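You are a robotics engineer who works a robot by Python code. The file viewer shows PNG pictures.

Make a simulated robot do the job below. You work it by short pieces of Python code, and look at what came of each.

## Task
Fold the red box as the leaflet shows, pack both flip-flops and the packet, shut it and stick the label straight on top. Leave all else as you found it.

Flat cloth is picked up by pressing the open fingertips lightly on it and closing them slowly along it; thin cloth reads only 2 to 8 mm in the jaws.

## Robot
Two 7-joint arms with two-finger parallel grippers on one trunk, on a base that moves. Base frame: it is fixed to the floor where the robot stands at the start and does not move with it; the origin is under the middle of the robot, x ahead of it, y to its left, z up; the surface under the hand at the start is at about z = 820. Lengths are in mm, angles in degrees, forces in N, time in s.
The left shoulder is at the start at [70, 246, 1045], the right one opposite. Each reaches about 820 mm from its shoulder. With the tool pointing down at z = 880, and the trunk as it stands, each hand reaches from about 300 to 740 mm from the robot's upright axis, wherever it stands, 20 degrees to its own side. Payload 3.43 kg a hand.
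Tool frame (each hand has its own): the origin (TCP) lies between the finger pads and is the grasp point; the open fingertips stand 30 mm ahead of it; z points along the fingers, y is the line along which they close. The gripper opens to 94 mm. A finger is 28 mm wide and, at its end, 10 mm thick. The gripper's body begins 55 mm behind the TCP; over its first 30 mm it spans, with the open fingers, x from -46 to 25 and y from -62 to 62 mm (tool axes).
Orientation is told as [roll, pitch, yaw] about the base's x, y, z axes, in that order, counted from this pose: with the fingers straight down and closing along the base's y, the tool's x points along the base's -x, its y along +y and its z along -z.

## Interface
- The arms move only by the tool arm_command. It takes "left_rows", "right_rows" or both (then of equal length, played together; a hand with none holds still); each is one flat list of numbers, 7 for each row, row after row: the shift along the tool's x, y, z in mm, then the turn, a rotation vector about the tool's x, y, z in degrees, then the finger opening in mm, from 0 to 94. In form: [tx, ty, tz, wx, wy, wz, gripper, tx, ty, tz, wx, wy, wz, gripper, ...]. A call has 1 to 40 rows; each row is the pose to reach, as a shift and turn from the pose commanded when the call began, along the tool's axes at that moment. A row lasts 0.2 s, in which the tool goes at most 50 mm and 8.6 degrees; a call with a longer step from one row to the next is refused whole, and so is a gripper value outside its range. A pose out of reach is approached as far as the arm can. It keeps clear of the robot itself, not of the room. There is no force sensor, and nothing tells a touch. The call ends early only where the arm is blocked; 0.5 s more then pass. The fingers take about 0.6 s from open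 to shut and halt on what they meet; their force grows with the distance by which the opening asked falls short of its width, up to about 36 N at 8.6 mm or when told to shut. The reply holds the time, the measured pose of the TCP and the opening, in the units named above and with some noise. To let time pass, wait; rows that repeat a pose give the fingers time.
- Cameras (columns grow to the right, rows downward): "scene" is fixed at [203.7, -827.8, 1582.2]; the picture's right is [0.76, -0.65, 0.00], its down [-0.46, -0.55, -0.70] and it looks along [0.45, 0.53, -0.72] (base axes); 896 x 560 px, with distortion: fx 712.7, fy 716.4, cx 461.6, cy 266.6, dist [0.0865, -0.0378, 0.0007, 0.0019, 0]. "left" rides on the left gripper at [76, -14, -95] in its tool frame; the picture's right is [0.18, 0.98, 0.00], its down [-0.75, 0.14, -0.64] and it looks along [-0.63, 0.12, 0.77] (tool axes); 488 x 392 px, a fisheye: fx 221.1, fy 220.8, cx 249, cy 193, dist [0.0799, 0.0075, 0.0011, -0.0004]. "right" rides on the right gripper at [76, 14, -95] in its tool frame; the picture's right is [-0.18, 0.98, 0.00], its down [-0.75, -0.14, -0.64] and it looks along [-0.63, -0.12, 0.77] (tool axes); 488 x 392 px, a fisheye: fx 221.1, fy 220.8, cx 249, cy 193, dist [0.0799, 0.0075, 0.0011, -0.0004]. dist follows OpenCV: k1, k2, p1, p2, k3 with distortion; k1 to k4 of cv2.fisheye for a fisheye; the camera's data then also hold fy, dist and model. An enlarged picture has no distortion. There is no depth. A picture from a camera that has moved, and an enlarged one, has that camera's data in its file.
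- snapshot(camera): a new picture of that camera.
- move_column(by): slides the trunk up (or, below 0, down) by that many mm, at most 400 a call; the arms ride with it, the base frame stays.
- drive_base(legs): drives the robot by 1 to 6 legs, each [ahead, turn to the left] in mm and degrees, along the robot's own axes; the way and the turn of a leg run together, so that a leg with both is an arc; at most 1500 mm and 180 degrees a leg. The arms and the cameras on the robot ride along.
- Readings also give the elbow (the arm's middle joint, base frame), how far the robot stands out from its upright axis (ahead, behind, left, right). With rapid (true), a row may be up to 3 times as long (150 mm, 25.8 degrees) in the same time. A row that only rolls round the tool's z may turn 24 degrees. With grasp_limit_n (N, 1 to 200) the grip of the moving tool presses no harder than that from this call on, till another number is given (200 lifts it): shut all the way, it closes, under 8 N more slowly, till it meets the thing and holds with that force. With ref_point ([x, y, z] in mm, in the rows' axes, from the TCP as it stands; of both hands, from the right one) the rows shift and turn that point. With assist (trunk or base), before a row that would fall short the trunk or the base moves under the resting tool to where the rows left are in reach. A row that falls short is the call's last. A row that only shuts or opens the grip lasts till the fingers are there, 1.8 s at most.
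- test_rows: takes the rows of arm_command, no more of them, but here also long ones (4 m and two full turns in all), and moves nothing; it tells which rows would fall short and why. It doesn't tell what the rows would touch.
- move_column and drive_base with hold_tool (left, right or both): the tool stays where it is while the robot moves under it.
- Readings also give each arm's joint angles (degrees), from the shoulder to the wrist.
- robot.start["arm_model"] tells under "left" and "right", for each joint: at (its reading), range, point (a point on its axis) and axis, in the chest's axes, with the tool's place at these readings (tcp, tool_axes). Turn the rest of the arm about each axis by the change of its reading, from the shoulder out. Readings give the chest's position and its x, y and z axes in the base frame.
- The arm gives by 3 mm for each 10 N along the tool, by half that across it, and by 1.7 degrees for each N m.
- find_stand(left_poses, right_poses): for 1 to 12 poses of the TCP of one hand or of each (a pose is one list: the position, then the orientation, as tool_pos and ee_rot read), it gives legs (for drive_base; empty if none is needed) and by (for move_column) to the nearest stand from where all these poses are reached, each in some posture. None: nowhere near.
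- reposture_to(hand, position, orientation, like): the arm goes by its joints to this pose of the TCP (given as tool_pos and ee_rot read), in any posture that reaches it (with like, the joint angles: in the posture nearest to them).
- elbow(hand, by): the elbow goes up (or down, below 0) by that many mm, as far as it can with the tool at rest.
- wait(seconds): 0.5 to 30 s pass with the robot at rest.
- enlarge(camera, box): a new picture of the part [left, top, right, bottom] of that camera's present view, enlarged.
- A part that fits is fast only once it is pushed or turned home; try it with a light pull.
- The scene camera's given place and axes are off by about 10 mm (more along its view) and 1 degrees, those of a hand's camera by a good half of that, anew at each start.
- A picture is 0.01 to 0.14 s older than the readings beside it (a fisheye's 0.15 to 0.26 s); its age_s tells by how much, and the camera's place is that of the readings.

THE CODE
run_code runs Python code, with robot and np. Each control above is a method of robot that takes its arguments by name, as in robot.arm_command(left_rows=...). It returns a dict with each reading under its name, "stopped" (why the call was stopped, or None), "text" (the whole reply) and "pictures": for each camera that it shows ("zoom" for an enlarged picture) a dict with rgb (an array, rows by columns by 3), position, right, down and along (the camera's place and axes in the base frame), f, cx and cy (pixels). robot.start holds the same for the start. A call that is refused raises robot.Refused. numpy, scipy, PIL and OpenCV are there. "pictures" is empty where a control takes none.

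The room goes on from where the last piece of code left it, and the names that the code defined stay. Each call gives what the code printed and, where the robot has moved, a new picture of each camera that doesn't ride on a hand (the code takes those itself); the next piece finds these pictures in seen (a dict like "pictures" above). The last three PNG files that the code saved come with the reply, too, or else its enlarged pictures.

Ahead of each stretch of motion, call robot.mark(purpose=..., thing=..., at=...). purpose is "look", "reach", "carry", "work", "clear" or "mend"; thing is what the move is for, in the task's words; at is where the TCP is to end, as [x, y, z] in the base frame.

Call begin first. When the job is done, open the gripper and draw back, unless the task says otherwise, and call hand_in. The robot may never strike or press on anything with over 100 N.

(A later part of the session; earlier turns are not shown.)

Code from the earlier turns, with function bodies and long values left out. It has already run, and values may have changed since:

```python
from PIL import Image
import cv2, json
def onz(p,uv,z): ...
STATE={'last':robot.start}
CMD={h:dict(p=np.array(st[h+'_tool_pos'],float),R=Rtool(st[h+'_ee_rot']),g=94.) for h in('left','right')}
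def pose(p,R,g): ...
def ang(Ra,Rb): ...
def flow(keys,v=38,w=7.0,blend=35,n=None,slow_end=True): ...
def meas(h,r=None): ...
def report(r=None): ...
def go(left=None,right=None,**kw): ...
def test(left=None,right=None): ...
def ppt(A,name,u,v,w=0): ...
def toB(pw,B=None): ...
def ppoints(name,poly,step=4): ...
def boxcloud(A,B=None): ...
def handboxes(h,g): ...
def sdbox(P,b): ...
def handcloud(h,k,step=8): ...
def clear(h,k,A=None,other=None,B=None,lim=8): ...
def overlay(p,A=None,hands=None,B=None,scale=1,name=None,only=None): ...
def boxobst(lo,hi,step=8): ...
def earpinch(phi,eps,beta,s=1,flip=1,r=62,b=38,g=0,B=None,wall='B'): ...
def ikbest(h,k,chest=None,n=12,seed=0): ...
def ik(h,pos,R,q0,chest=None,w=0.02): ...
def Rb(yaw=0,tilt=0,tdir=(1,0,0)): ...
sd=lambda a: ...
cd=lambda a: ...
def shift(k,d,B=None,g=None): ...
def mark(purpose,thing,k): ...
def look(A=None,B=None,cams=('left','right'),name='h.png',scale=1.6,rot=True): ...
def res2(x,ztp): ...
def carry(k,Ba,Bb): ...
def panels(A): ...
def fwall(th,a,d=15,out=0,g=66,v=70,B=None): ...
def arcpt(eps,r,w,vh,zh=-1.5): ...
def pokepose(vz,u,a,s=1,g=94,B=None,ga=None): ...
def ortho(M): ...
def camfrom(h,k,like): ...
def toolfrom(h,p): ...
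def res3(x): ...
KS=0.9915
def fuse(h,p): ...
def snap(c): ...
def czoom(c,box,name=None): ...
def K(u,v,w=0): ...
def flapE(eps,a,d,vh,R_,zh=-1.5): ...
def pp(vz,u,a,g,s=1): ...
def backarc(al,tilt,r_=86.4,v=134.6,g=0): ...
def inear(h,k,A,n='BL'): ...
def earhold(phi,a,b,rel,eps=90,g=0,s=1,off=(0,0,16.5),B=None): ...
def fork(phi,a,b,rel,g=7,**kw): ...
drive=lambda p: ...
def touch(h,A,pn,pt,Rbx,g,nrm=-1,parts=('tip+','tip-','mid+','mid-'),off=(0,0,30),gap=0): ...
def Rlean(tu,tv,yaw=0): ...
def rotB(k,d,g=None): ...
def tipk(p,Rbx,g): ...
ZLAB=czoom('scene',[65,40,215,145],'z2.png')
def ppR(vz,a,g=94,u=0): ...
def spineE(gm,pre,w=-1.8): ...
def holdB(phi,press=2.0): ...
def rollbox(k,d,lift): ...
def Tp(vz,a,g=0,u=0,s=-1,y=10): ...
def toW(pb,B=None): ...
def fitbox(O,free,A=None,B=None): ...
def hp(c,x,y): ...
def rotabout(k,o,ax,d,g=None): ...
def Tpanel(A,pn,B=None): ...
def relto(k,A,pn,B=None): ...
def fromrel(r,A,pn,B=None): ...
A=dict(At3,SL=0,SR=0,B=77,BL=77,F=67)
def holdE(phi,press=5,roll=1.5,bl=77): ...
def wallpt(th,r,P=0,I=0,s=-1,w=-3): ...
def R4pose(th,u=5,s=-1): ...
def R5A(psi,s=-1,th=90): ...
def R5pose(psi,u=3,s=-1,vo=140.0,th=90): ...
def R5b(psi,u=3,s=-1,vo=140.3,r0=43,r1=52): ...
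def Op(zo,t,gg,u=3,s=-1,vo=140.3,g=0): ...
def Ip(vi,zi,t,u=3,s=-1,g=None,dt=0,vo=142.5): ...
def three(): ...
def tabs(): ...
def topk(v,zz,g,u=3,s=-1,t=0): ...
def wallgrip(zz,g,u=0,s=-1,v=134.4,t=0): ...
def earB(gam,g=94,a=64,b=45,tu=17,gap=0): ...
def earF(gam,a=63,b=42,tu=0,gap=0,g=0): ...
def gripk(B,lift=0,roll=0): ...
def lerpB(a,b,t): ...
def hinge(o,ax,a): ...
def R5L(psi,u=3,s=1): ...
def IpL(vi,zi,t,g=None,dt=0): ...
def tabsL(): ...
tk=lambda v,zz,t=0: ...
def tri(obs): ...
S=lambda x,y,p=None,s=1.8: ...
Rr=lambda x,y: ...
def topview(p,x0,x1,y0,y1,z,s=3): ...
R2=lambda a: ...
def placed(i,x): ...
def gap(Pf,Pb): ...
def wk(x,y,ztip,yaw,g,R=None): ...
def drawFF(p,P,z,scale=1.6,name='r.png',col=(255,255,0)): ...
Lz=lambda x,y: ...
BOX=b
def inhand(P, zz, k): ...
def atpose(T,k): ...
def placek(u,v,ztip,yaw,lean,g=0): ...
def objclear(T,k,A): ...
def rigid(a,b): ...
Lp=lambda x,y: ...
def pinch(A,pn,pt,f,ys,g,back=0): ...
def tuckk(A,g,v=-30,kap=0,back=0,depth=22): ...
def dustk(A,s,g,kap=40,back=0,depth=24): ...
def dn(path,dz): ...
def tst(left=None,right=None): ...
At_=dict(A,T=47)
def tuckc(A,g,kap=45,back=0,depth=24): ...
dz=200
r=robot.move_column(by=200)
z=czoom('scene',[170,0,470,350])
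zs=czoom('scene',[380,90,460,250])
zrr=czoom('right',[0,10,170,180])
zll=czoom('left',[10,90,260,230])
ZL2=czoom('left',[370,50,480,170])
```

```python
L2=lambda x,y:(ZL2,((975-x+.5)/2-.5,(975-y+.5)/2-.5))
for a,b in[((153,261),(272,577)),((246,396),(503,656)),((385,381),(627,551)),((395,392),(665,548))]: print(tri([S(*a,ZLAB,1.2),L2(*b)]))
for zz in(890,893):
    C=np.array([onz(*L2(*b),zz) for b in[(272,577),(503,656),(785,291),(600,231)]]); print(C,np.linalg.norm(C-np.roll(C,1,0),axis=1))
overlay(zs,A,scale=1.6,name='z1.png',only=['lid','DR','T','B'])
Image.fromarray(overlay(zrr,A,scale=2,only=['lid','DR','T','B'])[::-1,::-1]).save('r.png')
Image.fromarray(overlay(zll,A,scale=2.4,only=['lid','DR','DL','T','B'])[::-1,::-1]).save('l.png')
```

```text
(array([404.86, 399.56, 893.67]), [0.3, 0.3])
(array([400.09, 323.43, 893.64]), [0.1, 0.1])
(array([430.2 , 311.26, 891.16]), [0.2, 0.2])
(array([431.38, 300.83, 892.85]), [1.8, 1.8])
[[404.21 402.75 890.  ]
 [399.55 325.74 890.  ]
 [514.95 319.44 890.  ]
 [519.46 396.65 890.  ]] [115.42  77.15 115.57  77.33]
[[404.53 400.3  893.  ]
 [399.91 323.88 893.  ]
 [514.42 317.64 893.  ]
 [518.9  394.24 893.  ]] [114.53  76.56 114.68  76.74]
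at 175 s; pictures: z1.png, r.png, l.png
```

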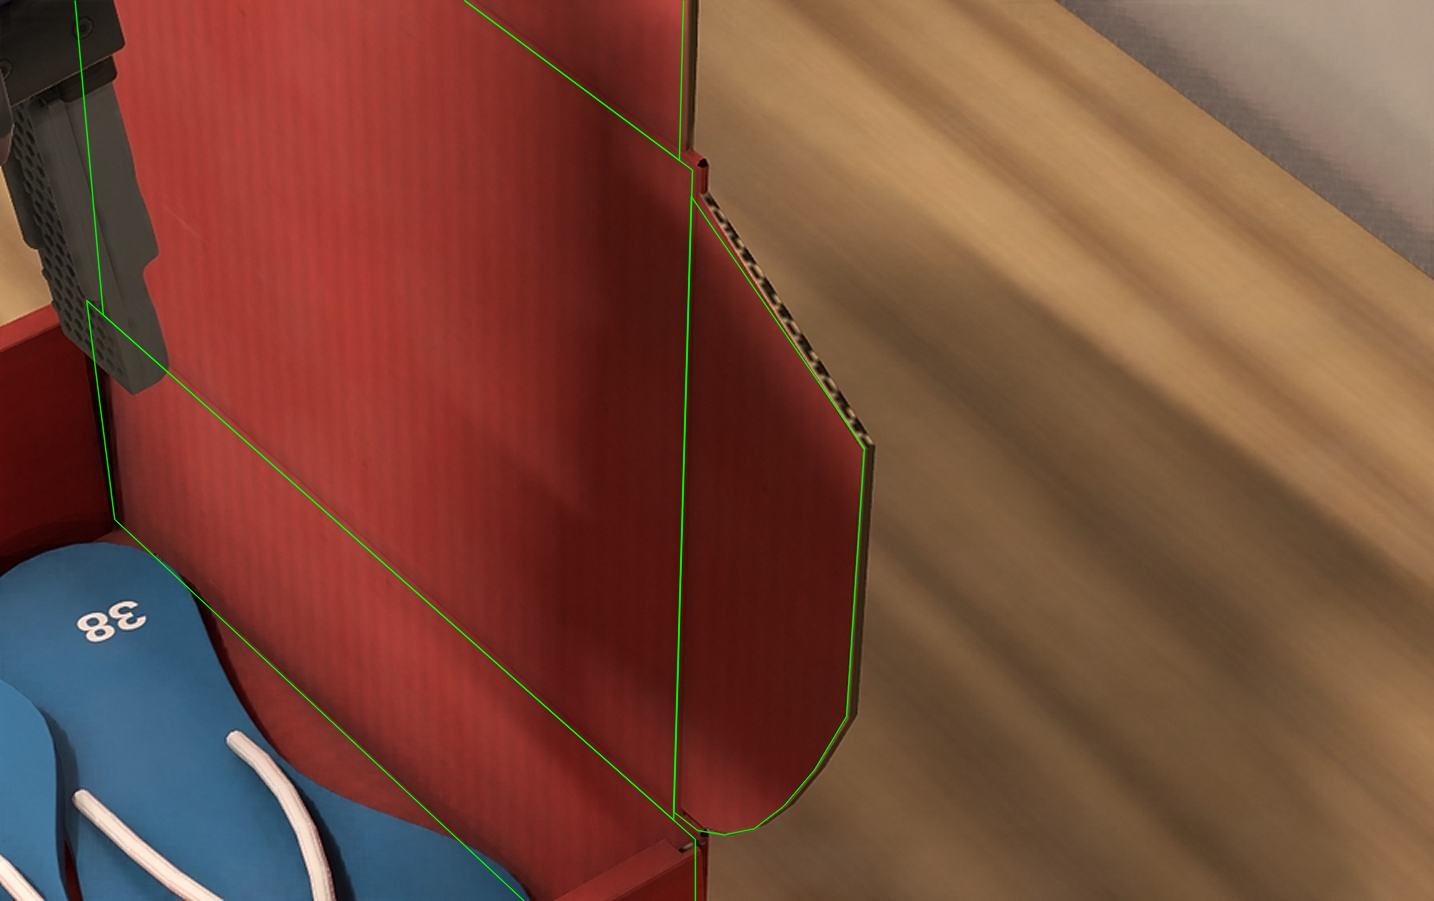

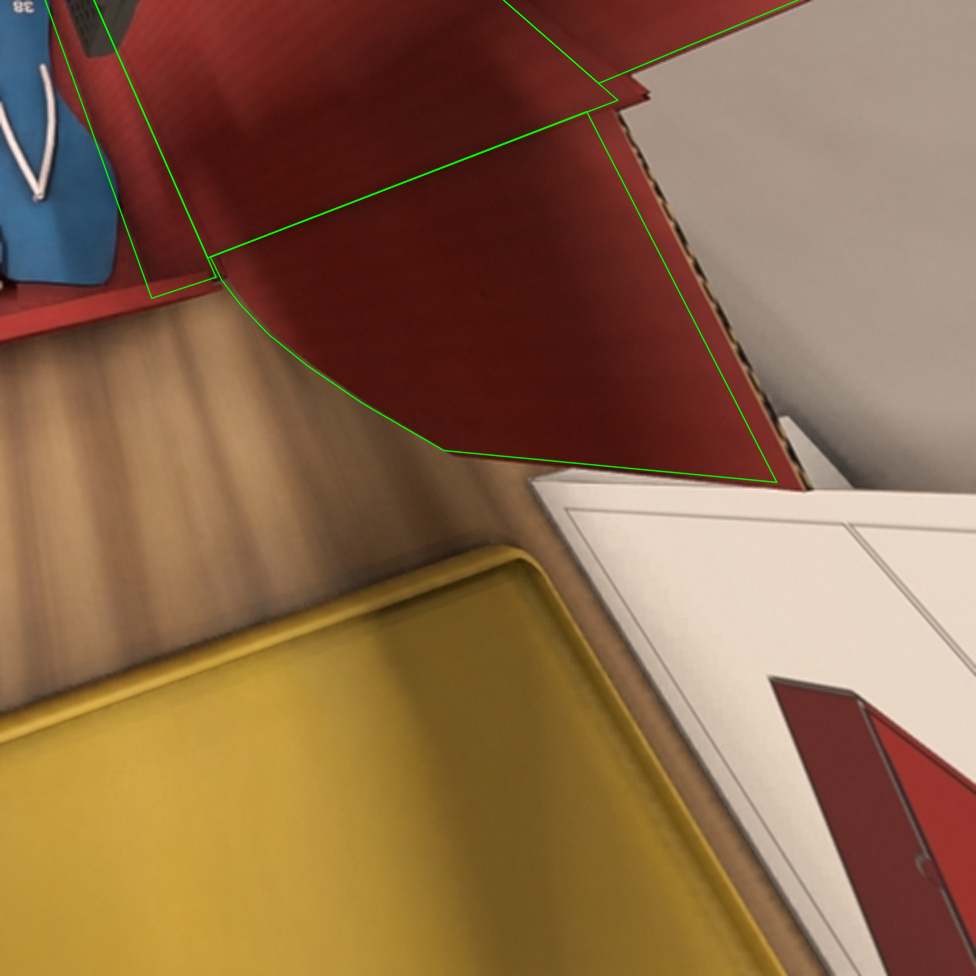

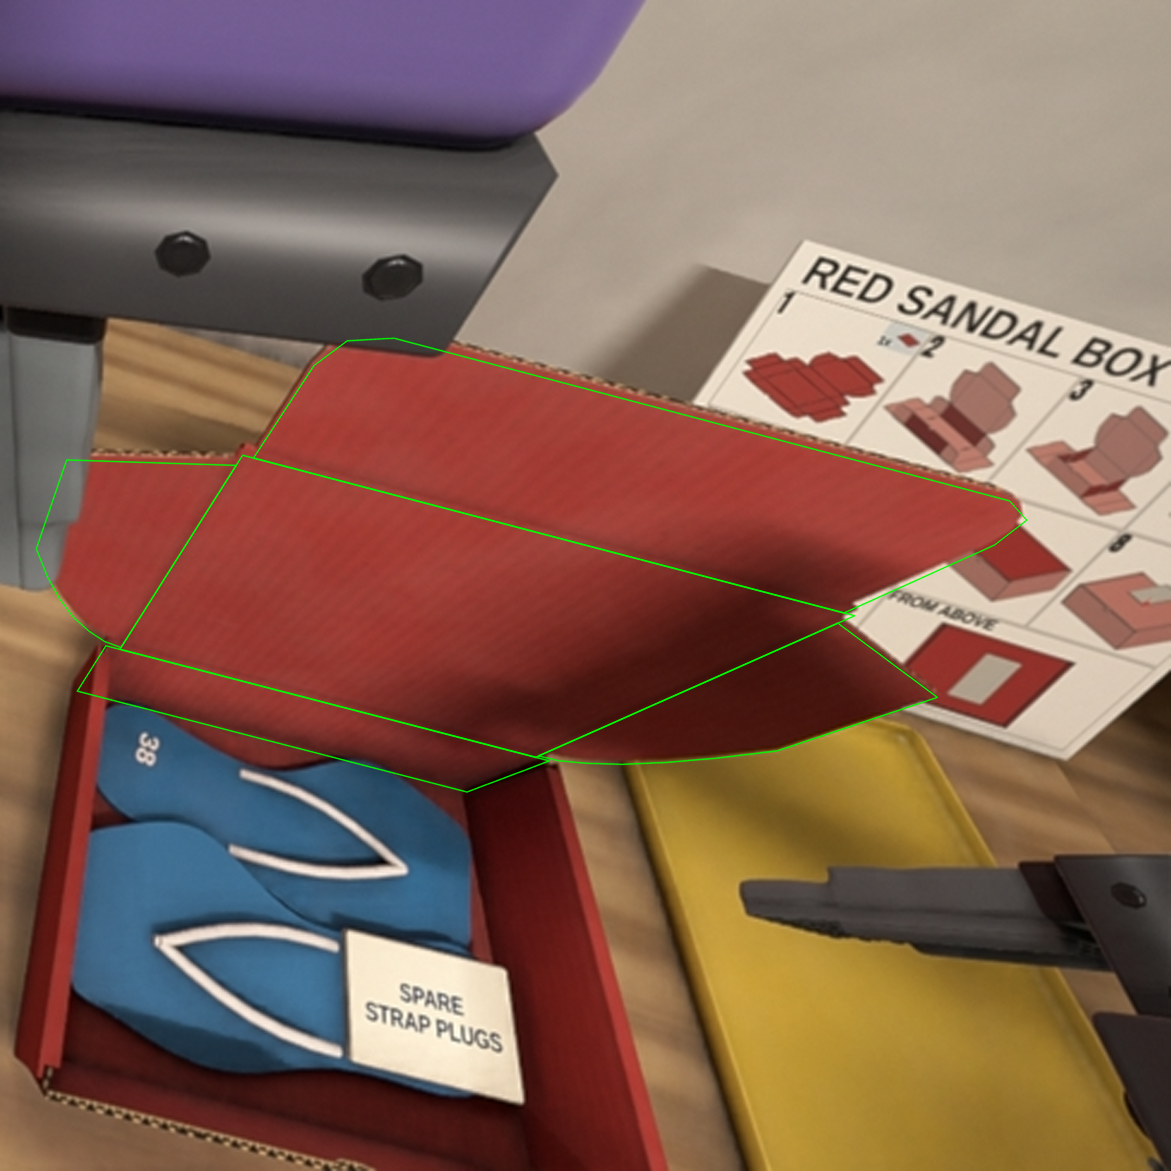

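```python
RR=lambda x,y:(zrr,((975-x+.5)/2-.5,(975-y+.5)/2-.5)); LL=lambda x,y:(zll,((1170-x+.5)/2.4-.5,(1170-y+.5)/2.4-.5))
for n,a,b,c,q in[('lid',(702,162),(647,95),(849,608),K(347.5,-127.5,-1.5)),('DR',(868,443),(805,489),(938,696),K(318,-193.5,-1.5))]:
    for obs in([S(*a,zs,1.6),RR(*b)],[S(*a,zs,1.6),LL(*c)],[S(*a,zs,1.6),RR(*b),LL(*c)]):
        x,e=tri(obs); print(n,toB(x),e)
    print('  model',ppt(A,n,*q))
x,e=tri([S(686,101,z,1.8),LL(67,452)]); print(toB(x),e,ppt(A,'DL',*K(318,193.5,-1.5)))
x,e=tri([S(754,93,z,1.8),LL(243,445)]); print(toB(x),e,ppt(A,'lid',*K(347.5,127.5,-1.5)))
print(zrr['position'],zrr.get('age_s'))
```

```text
lid [ 112.09 -127.86  254.23] [1.0, 1.0]
lid [ 113.47 -125.84  251.23] [0.1, 0.1]
lid [ 113.71 -126.53  252.3 ] [0.8, 2.0, 1.3]
  model [ 111.98 -126.42  250.96]
DR [ 103.07 -192.48  224.83] [0.6, 0.6]
DR [ 103.19 -191.64  223.13] [0.4, 0.4]
DR [ 103.36 -192.06  223.82] [0.2, 1.3, 1.1]
  model [ 104.06 -191.64  222.32]
[109.87 192.27 222.3 ] [1.3, 1.3] [109.31 191.86 221.83]
[113.56 126.8  252.49] [0.6, 0.6] [111.98 126.42 250.96]
[ 448.11 -272.03 1164.16] 0.234
at 175 s; pictures: none, as the robot has not moved
```

```python
A['lid']=-2.1
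pre=tuckc(A,34,30,back=42)
keys=[CMD['right'],shift(tuckc(A,40,30,back=50),(-55,10,-5)),pre,tuckc(A,32,30,back=0)]
RP=flow(keys,v=34,w=6,blend=18)
for k in RP: print(k['p'],clear('right',k,A,other=CMD['left'],lim=16))
test(right=RP)
mark('reach','tuck flap',RP[-1]); go(right=RP)
P1=look(A)
z=czoom('scene',[250,0,520,260]); overlay(z,A,{'right':meas('right')},scale=1.6,name='z1.png',only=['T','lid','DR'])
```

```text
[ 481.92 -204.43 1086.74] []
[ 498.06 -214.18 1102.61] []
[ 517.13 -225.69 1121.35] []
[ 537.94 -238.26 1141.81] []
[ 559.34 -251.18 1162.85] []
[ 586.   -262.35 1178.79] []
[ 617.81 -266.14 1178.02] [(15.4, 'tip-', 'T')]
[ 629.18 -257.01 1159.25] [(15.0, 'tip+', 'T'), (15.2, 'tip-', 'T')]
[ 627.54 -246.84 1141.73] [(14.5, 'mid+', 'T'), (14.5, 'tip+', 'T'), (14.7, 'mid-', 'T'), (14.7, 'tip-', 'T')]
every row is in reach
t 177.9 stopped: None chest [-0.0, 1.4, 1243.3]
  left pos [ 519.6   85.3 1176.4] err(box axes) [-0.76 -1.28 -1.14] rot err [0.1 0.  0.1] g 0.1 q [136  23  48  90 -16 -81  66]
  right pos [ 629.5 -248.2 1141.8] err(box axes) [ 1.96 -1.35  0.07] rot err [-0.15 -0.03 -0.1 ] g 31.9 q [ 109   35   62   52   -5 -103  -45]
at 178 s; pictures: scene, h.png, z1.png
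```

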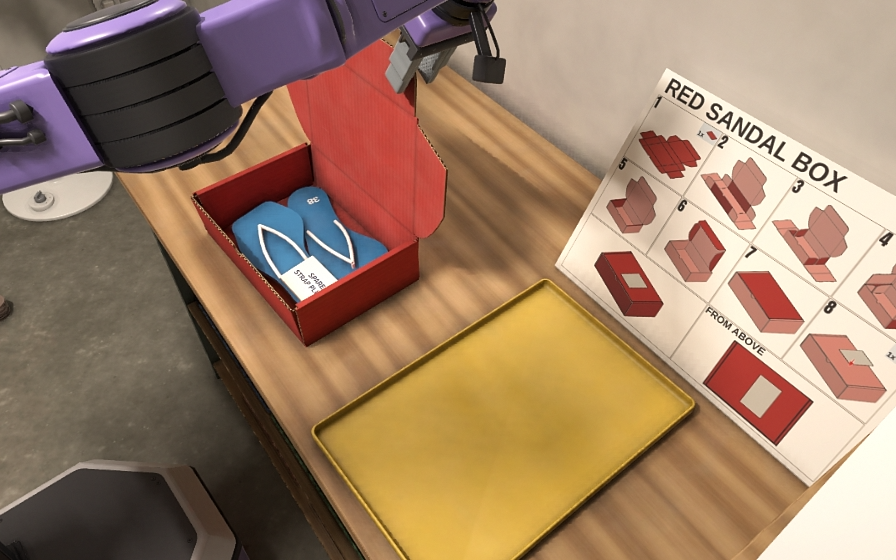

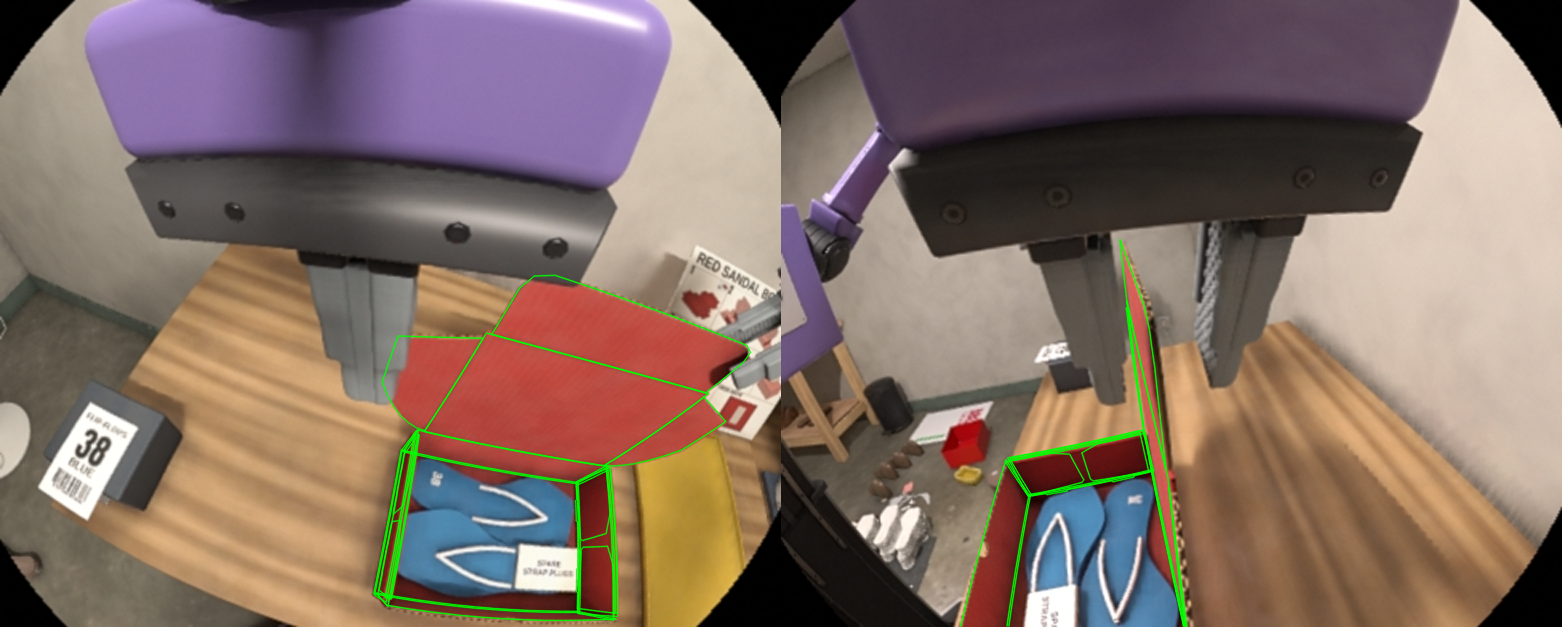

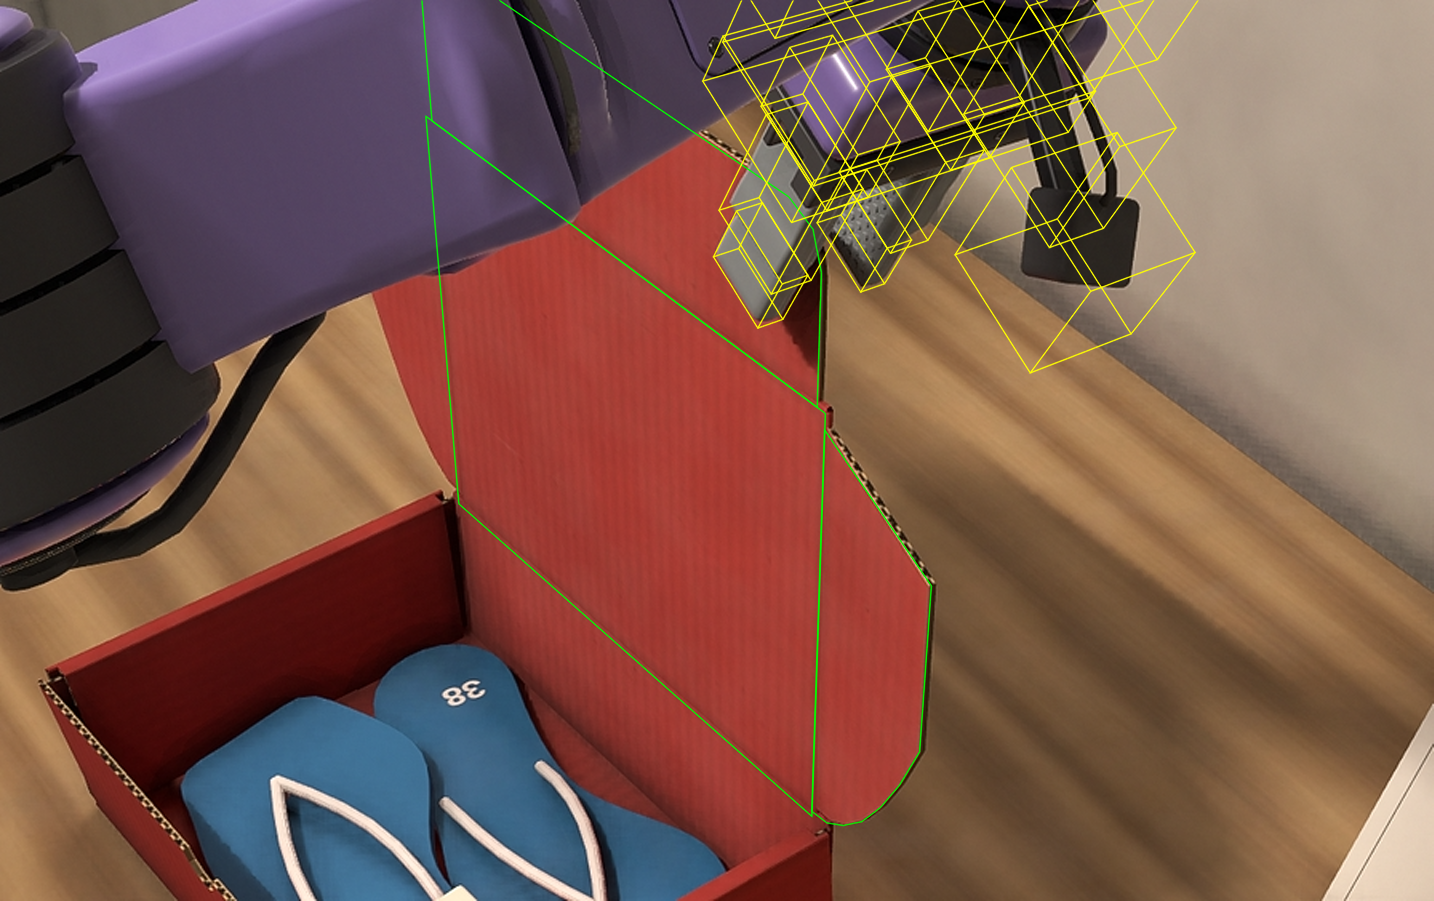

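```python
def tk2(T,g=0,back=1.5):
    k=tuckc(dict(A,T=T,lid=np.interp(T,[0,30],[-2.1,0.5])),g,30,back); k['p'][2]-=np.interp(T,[0,8],[0,1.8]); return k
mark('work','tuck flap',tk2(100))
go(right=[tk2(0)],grasp_limit_n=200)
go(right=[tk2(t) for t in (4,10,17,24.5,32,39)])
a=dict(A,T=39,lid=0.5)
P1=look(a)
z=czoom('scene',[170,0,470,350]); overlay(z,a,scale=1.8,name='z1.png')
```

```text
t 179.8 stopped: None chest [0.2, 1.2, 1243.2]
  left pos [ 519.7   85.1 1176.4] err(box axes) [-0.66 -1.48 -1.14] rot err [0.1 0.  0.1] g 0.1 q [136  23  48  90 -16 -81  66]
  right pos [ 631.2 -248.3 1142.7] err(box axes) [ 3.54 -0.69 -0.32] rot err [-0.15 -0.03  0.  ] g 1.5 q [ 109   35   62   52   -5 -103  -45]
t 181.6 stopped: None chest [-0.5, 1.1, 1243.3]
  left pos [ 521.1   84.9 1177.4] err(box axes) [ 0.74 -1.67 -0.14] rot err [0.1 0.  0.1] g 0.1 q [136  23  48  90 -16 -81  66]
  right pos [ 573.  -247.1 1130.9] err(box axes) [0.99 0.25 2.09] rot err [-0.08  0.46  0.47] g 1.5 q [121  69  58 107 -57 -46 -59]
at 182 s; pictures: scene, h.png, z1.png
```

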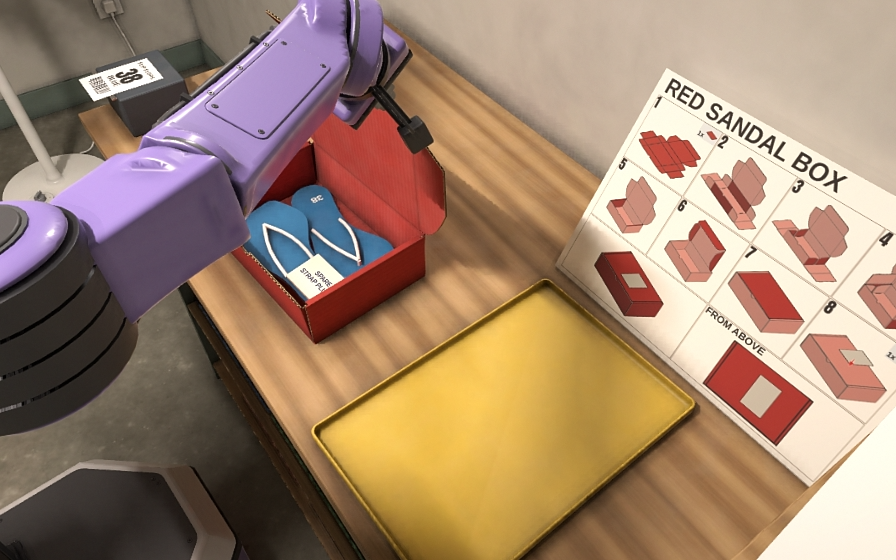

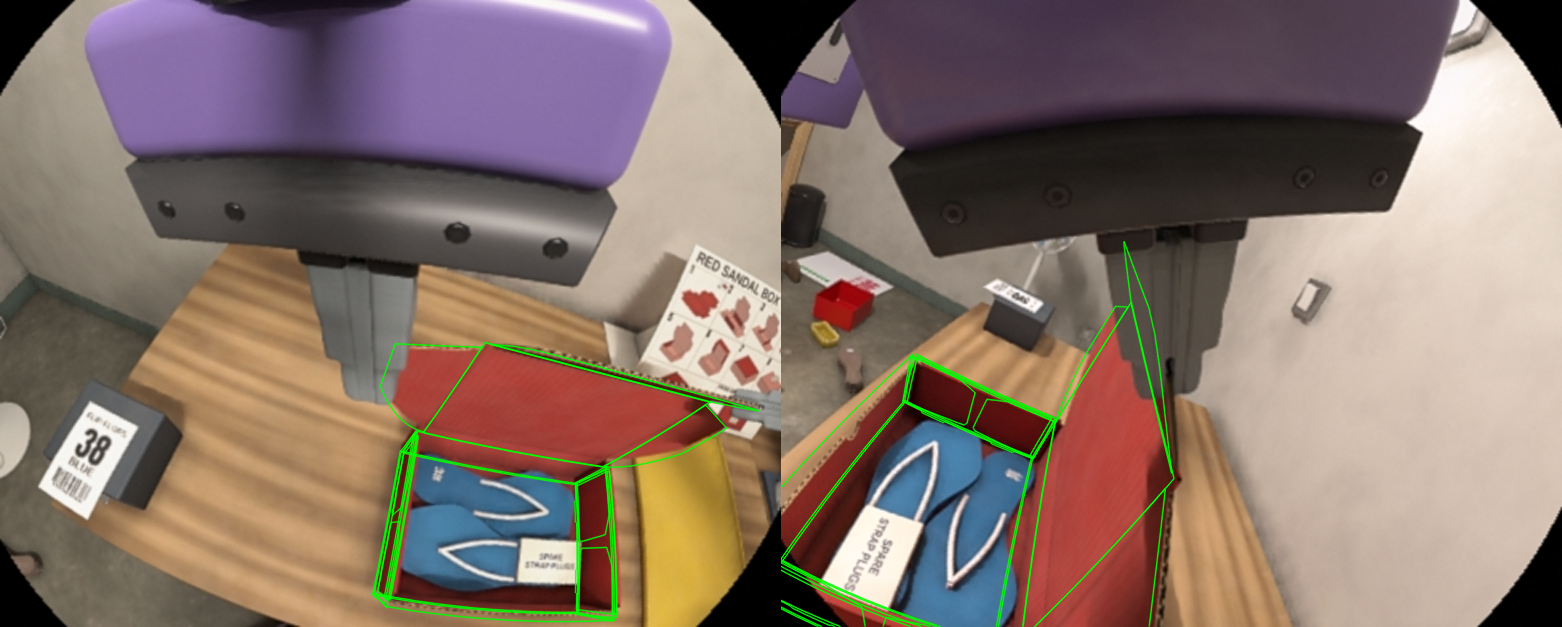

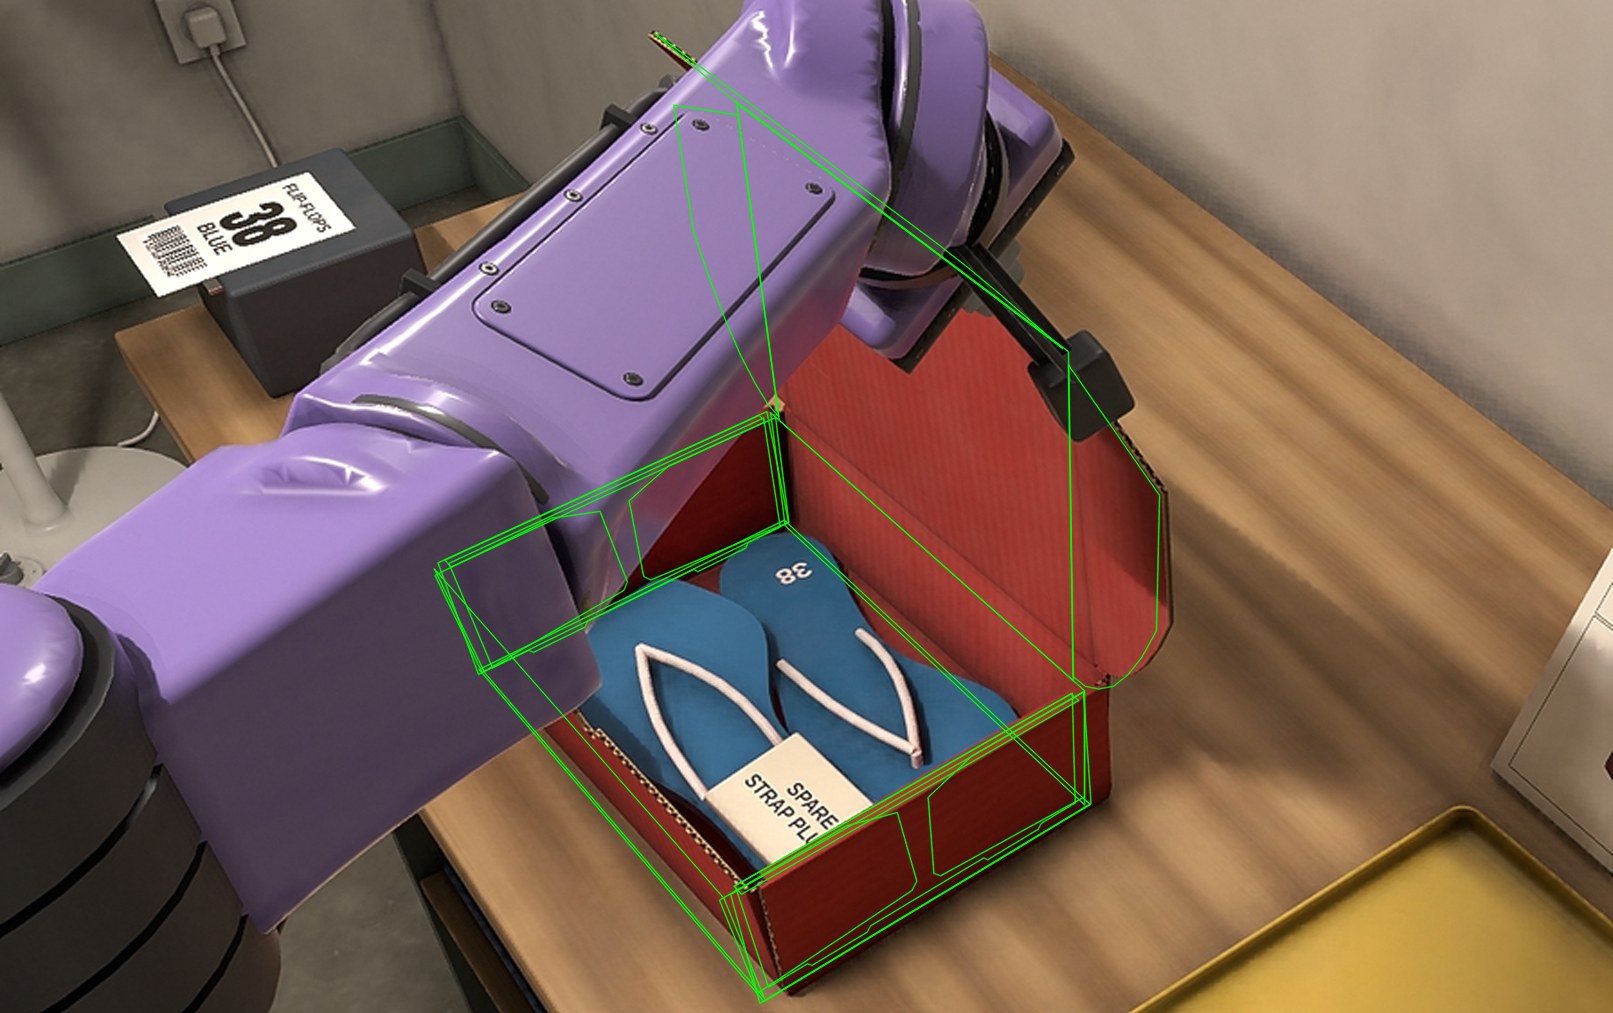

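```python
z2=czoom('scene',[270,190,470,350]); overlay(z2,None,scale=1.6,name='z1.png')
zll=czoom('left',[10,0,280,230]); Image.fromarray(overlay(zll,None,scale=2.4)[::-1,::-1]).save('l.png')
```

```text
at 182 s; pictures: z1.png, l.png
```

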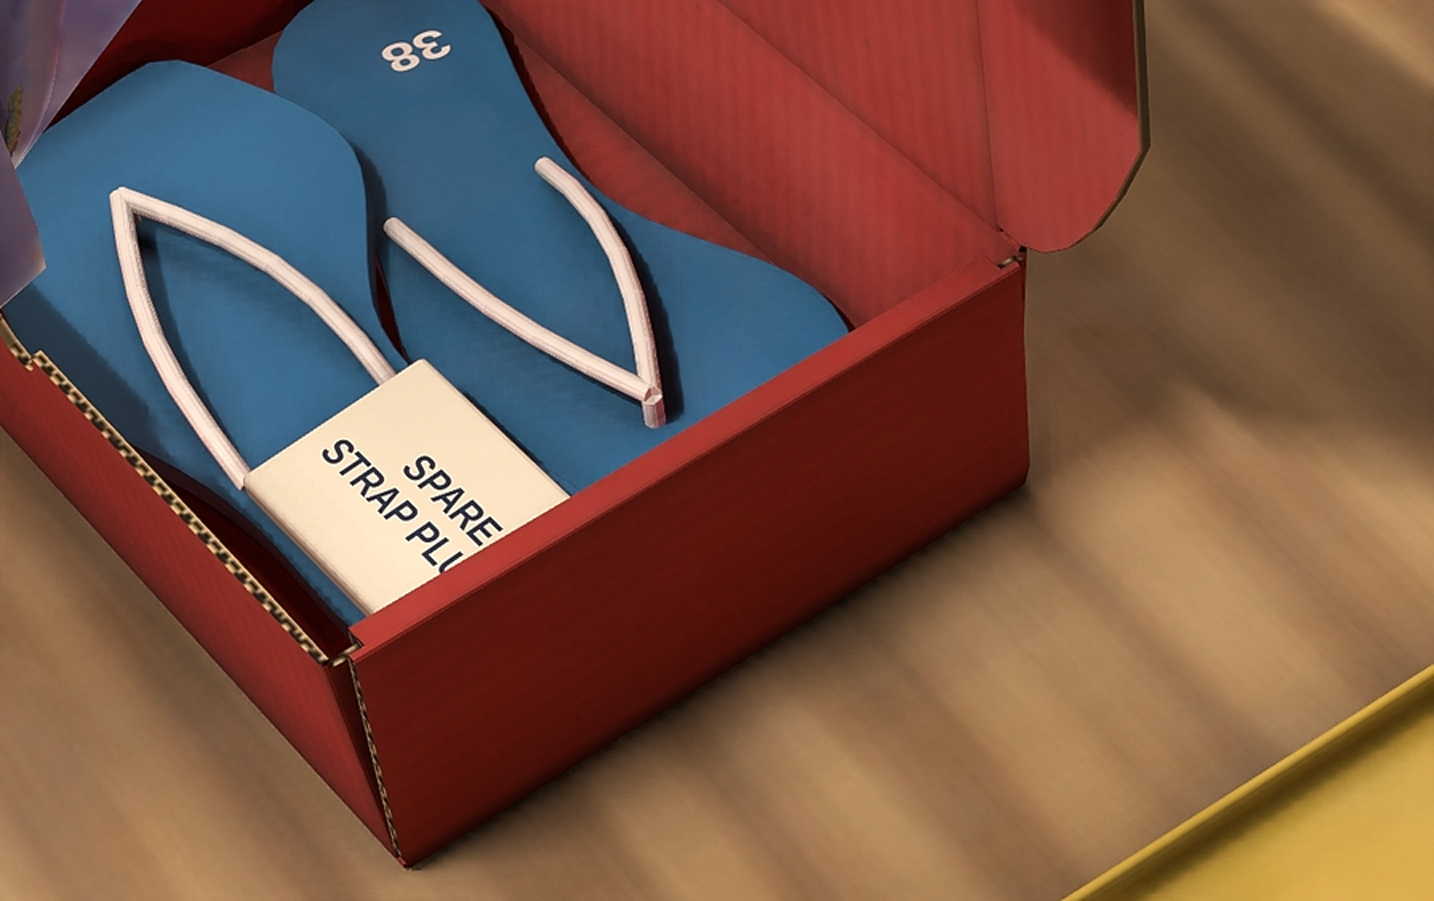

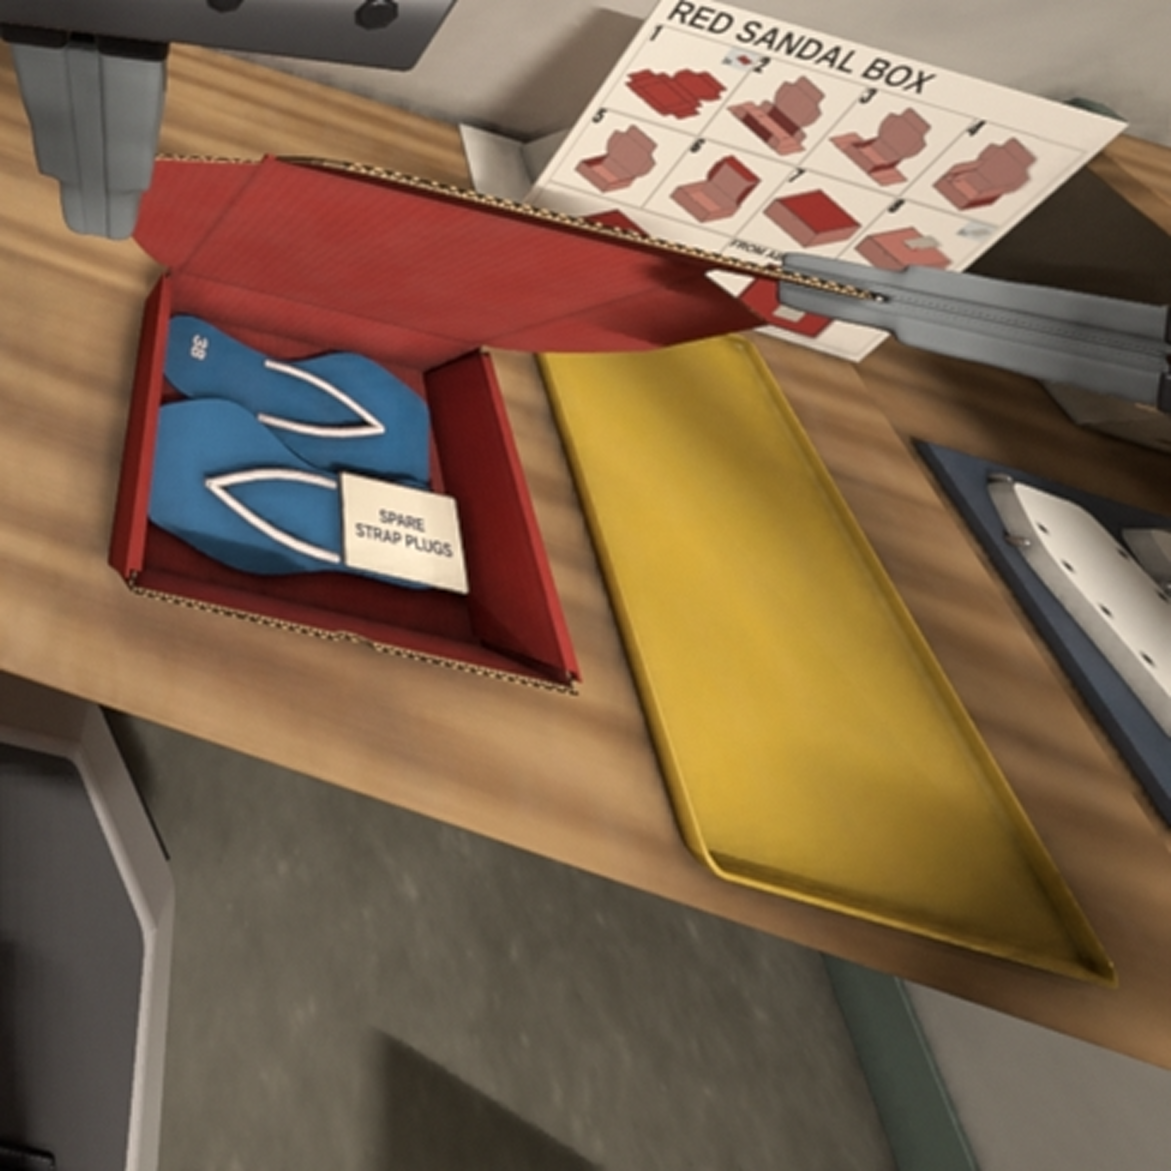

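```python
Lq=lambda x,y:(zll,2.4,(1170-x,1170-y))
O=[(z2,1.6,(412,868),'SR',K(-93.5,-138.7,-3)),(z2,1.6,(1028,480),'SR',K(93.5,-138.7,-3)),(z2,1.6,(325,662),'F',K(-167,-136,-1.5)),(z2,1.6,(1024,248),'B',K(167.5,-136,-1.5)),(z2,1.6,(1145,145),'DR',K(247,-193.5,-1.5)),
(*Lq(132,587),'F',K(-167,136,-1.5)),(*Lq(576,691),'F',K(-167,-136,-1.5)),(*Lq(110,561),'SL',K(-93.5,138.7,-3)),(*Lq(266,157),'lid',K(347.5,127.5,-1.5)),(*Lq(706,273),'lid',K(347.5,-127.5,-1.5)),(*Lq(486,350),'B',K(167.5,-136,-1.5)),(z,1.8,(652,33),'T',K(412,116,-1.5)),(*Lq(878,297),'T',K(411,-118,-1.5))]
a,b=fitbox(O,['x','y','yaw','roll','pitch','dz','lid','T','B'],A=dict(A,T=39),B=dict(BOX,roll=0,pitch=0,dz=0))
a,b=fitbox(O,['x','y','yaw','lid','T'],A=dict(A,T=39))
print(relto(meas('right'),a,'T',b),relto(tk2(0),dict(A,T=0),'T'))
```

```text
{'x': 518.4, 'y': -129.4, 'yaw': 0.5, 'roll': -0.3, 'pitch': 0.1, 'dz': -0.3, 'lid': 3.6, 'T': 33.0, 'B': 87.4} res [1.11 2.21 0.73 2.06 0.34 0.63 0.79 2.21 1.45 3.45 2.16 0.67 0.82]
{'x': 518.3, 'y': -128.7, 'yaw': 0.5, 'lid': 4.5, 'T': 32.9} res [1.29 1.71 0.82 1.48 0.88 0.64 0.3  2.77 0.5  3.48 3.22 1.06 1.28]
{'p': array([ 412.65, -118.88,   -1.12]), 'R': array([[-0.5 , -0.03, -0.87],
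       [-0.87,  0.  ,  0.5 ],
       [-0.01,  1.  , -0.03]]), 'g': 1.5} {'p': array([ 414.  , -120.75,   -1.5 ]), 'R': array([[-0.5 ,  0.  , -0.87],
       [-0.87,  0.  ,  0.5 ],
       [ 0.  ,  1.  , -0.  ]]), 'g': 0.0}
at 182 s; pictures: none, as the robot has not moved
```

```python
BOX=b
relT=pose([412.8,-119.0,-1.5],relto(tk2(0),dict(A,T=0),'T')['R'],0); relT['R']=np.array([[-.5,0,-cd(30)],[-cd(30),0,.5],[0,1,0]])
def tk3(T,lid=-2,pre=2.2,g=0):
    k=fromrel(relT,dict(A,T=T,lid=lid),'T'); k['p'][2]-=pre; k['g']=g; return k
print(CMD['right']['p'],tk3(33,4.5)['p'],ang(CMD['right']['R'],tk3(33,4.5)['R']))
RP=[tk3(41,2.5),tk3(49,0),tk3(58,-2)]+[tk3(t) for t in(65.5,73,80.5,88,95,100)]
test(right=RP)
mark('work','tuck flap',RP[-1]); go(right=RP)
a=dict(A,T=100,lid=-2)
P1=look(a)
z=czoom('scene',[170,0,470,350]); overlay(z,a,scale=1.8,name='z1.png')
```

```text
[ 572.01 -247.35 1128.81] [ 573.3  -247.22 1129.  ] 2.1440361697494907
every row is in reach
t 184.7 stopped: None chest [-1.6, -0.3, 1243.9]
  left pos [ 518.9   84.4 1177.5] err(box axes) [-1.49 -2.16 -0.04] rot err [ 0.1 -0.1  0.1] g 0.1 q [136  23  48  90 -16 -81  66]
  right pos [ 562.3 -248.2 1069.9] err(box axes) [-1.45 -0.88  3.65] rot err [ 0.27 -0.67  0.29] g 1.5 q [ 121   56   16  113  -90   65 -122]
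at 185 s; pictures: scene, h.png, z1.png
```

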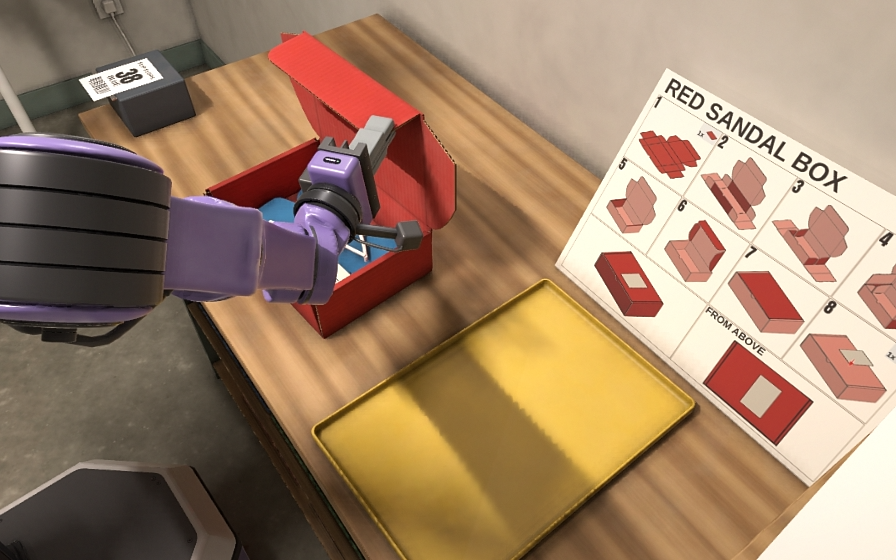

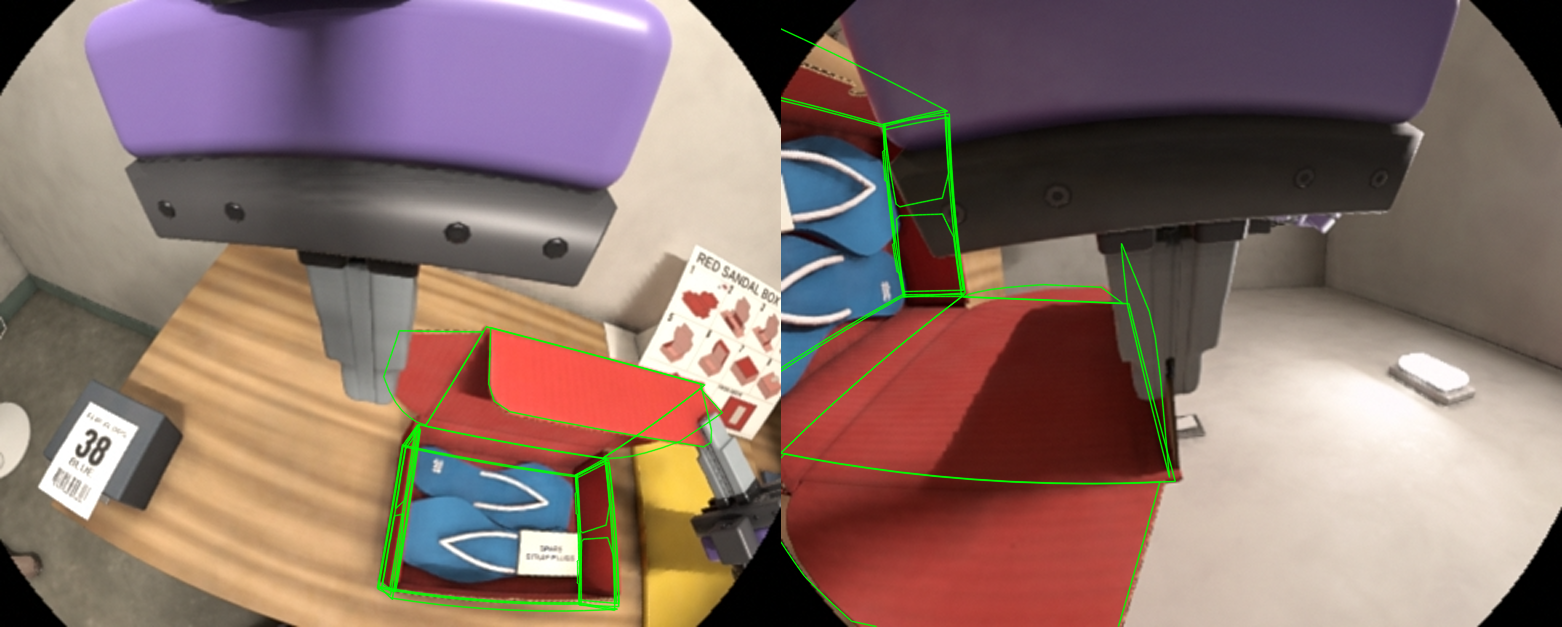

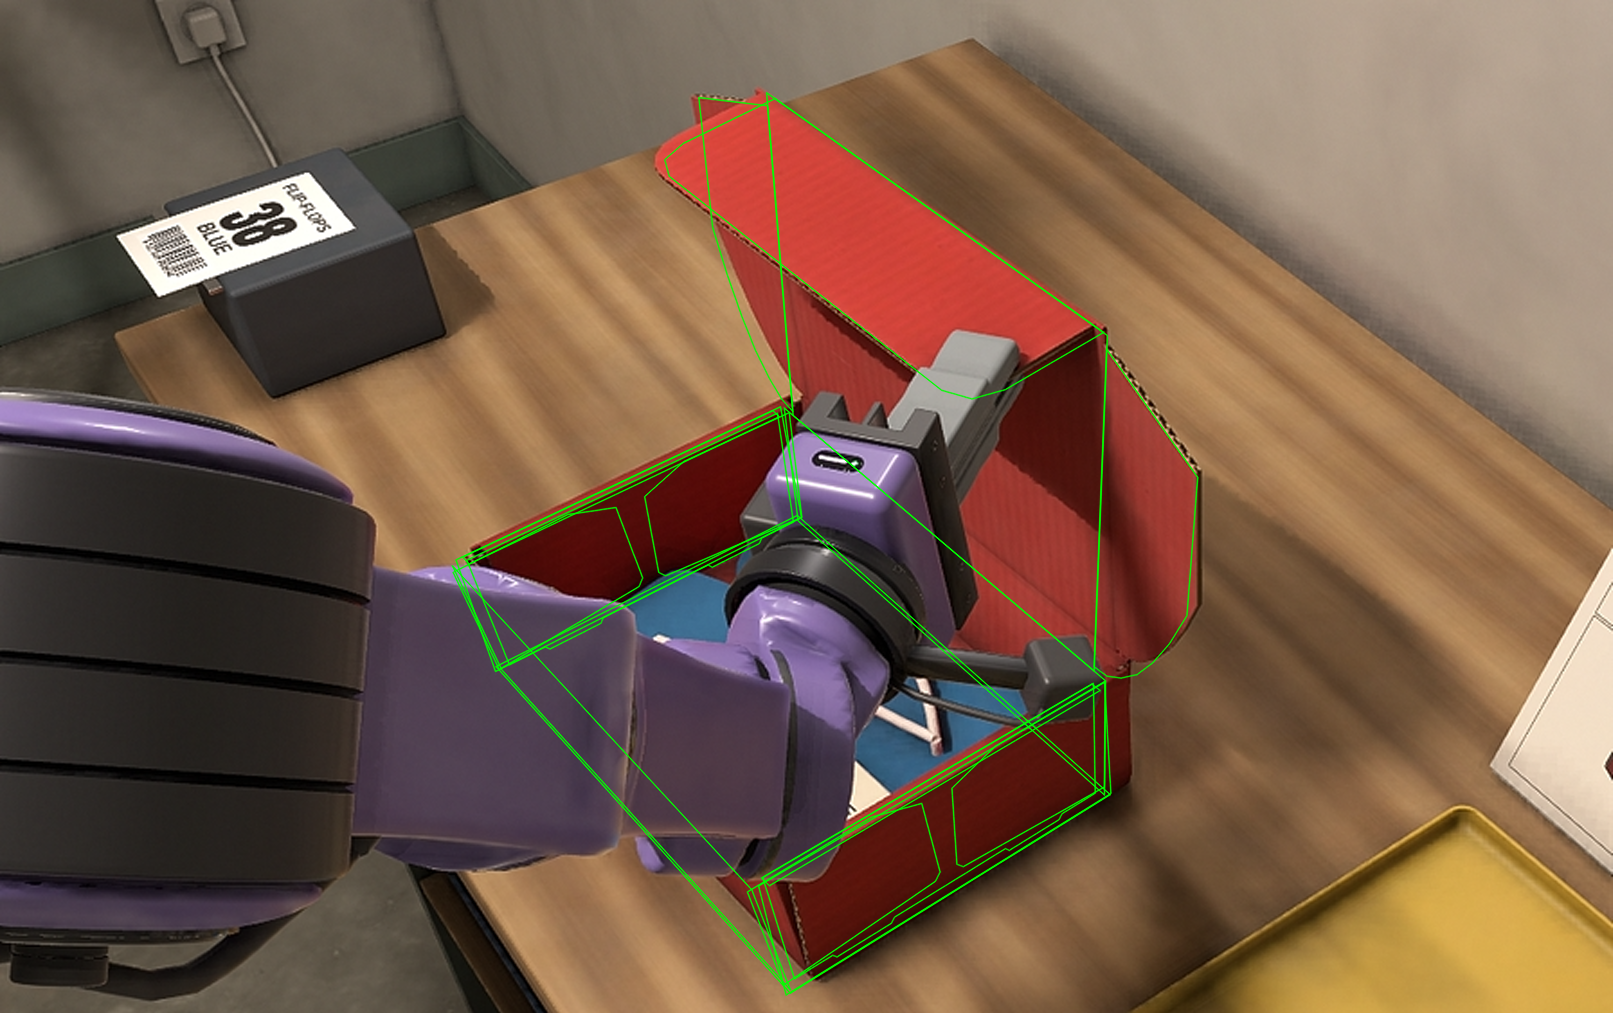

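```python
O=[(z,1.8,(812,980),'SR',K(-93.5,-138.7,-3)),(z,1.8,(1131,783),'SR',K(93.5,-138.7,-3)),(z,1.8,(1129,663),'B',K(167.5,-136,-1.5)),(z,1.8,(1200,470),'DR',K(318,-193.5,-1.5)),(z,1.8,(694,96),'DL',K(318,193.5,-1.5)),(z,1.8,(1103,328),'lid',K(347.5,-127.5,-1.5)),(z,1.8,(758,91),'lid',K(347.5,127.5,-1.5)),(z,1.8,(470,548),'SL',K(-93.5,215,-1.5)),
(z,1.8,(657,165),'T',K(413,114,-1.5)),(*hp('left',487,329),'lid',K(347.5,127.5,-1.5)),(*hp('left',388,599),'F',K(-167,136,-1.5)),(*hp('left',619,603),'F',K(-167,-136,-1.5))]
a,b=fitbox(O,['x','y','yaw','lid','T'],A=dict(A,T=96,lid=0))
BOX=b
At_=dict(A,T=46,lid=-1)
st=[dict(At_,DL=d,DR=max(d,4.6)) for d in (0,30,60,90)]+[dict(At_,DL=90,DR=90,lid=l) for l in (12,24,36,42,48,54)]
R1=[tk3(75,0),tk3(55,-1),pose(tk3(50,-1)['p']-tk3(50,-1)['R'][:,2]*40,tk3(50,-1)['R'],30)]
for kap in(28,35):
    R_=[dustk(st[0],-1,30,kap,back=40)]+[dustk(a_,-1,0,kap) for a_ in st]; L=[dustk(st[0],1,30,kap,back=40)]*4+[dustk(a_,1,0,kap) for a_ in st]
    print(kap,tst(left=L,right=R1+R_), np.linalg.norm(R_[1]['p']-190*R_[1]['R'][:,2]-[70,-246,1245]))
```

```text
{'x': 526.5, 'y': -128.1, 'yaw': 1.4, 'lid': 1.4, 'T': 97.9} res [3.29 1.26 3.35 0.57 0.97 1.36 0.17 3.09 0.75 2.83 7.17 3.27]
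28 right hand would fall short: row 11, 12, 13, 14 (row 11: joint 5 at its end (1 is at the shoulder); short by 5.0 mm and 2.0 degrees; another posture of the arm reaches the last pose; with assist the robot looks for a place from which the rows are in reach) 594.6795465814636
35 right hand would fall short: row 8, 11, 12, 13, 14 (row 8: the arm would meet the robot's body; short by 28.0 mm and 26.0 degrees; another posture of the arm reaches the last pose; with assist the robot looks for a place from which the rows are in reach) 599.2728075770999
at 185 s; pictures: scene
```

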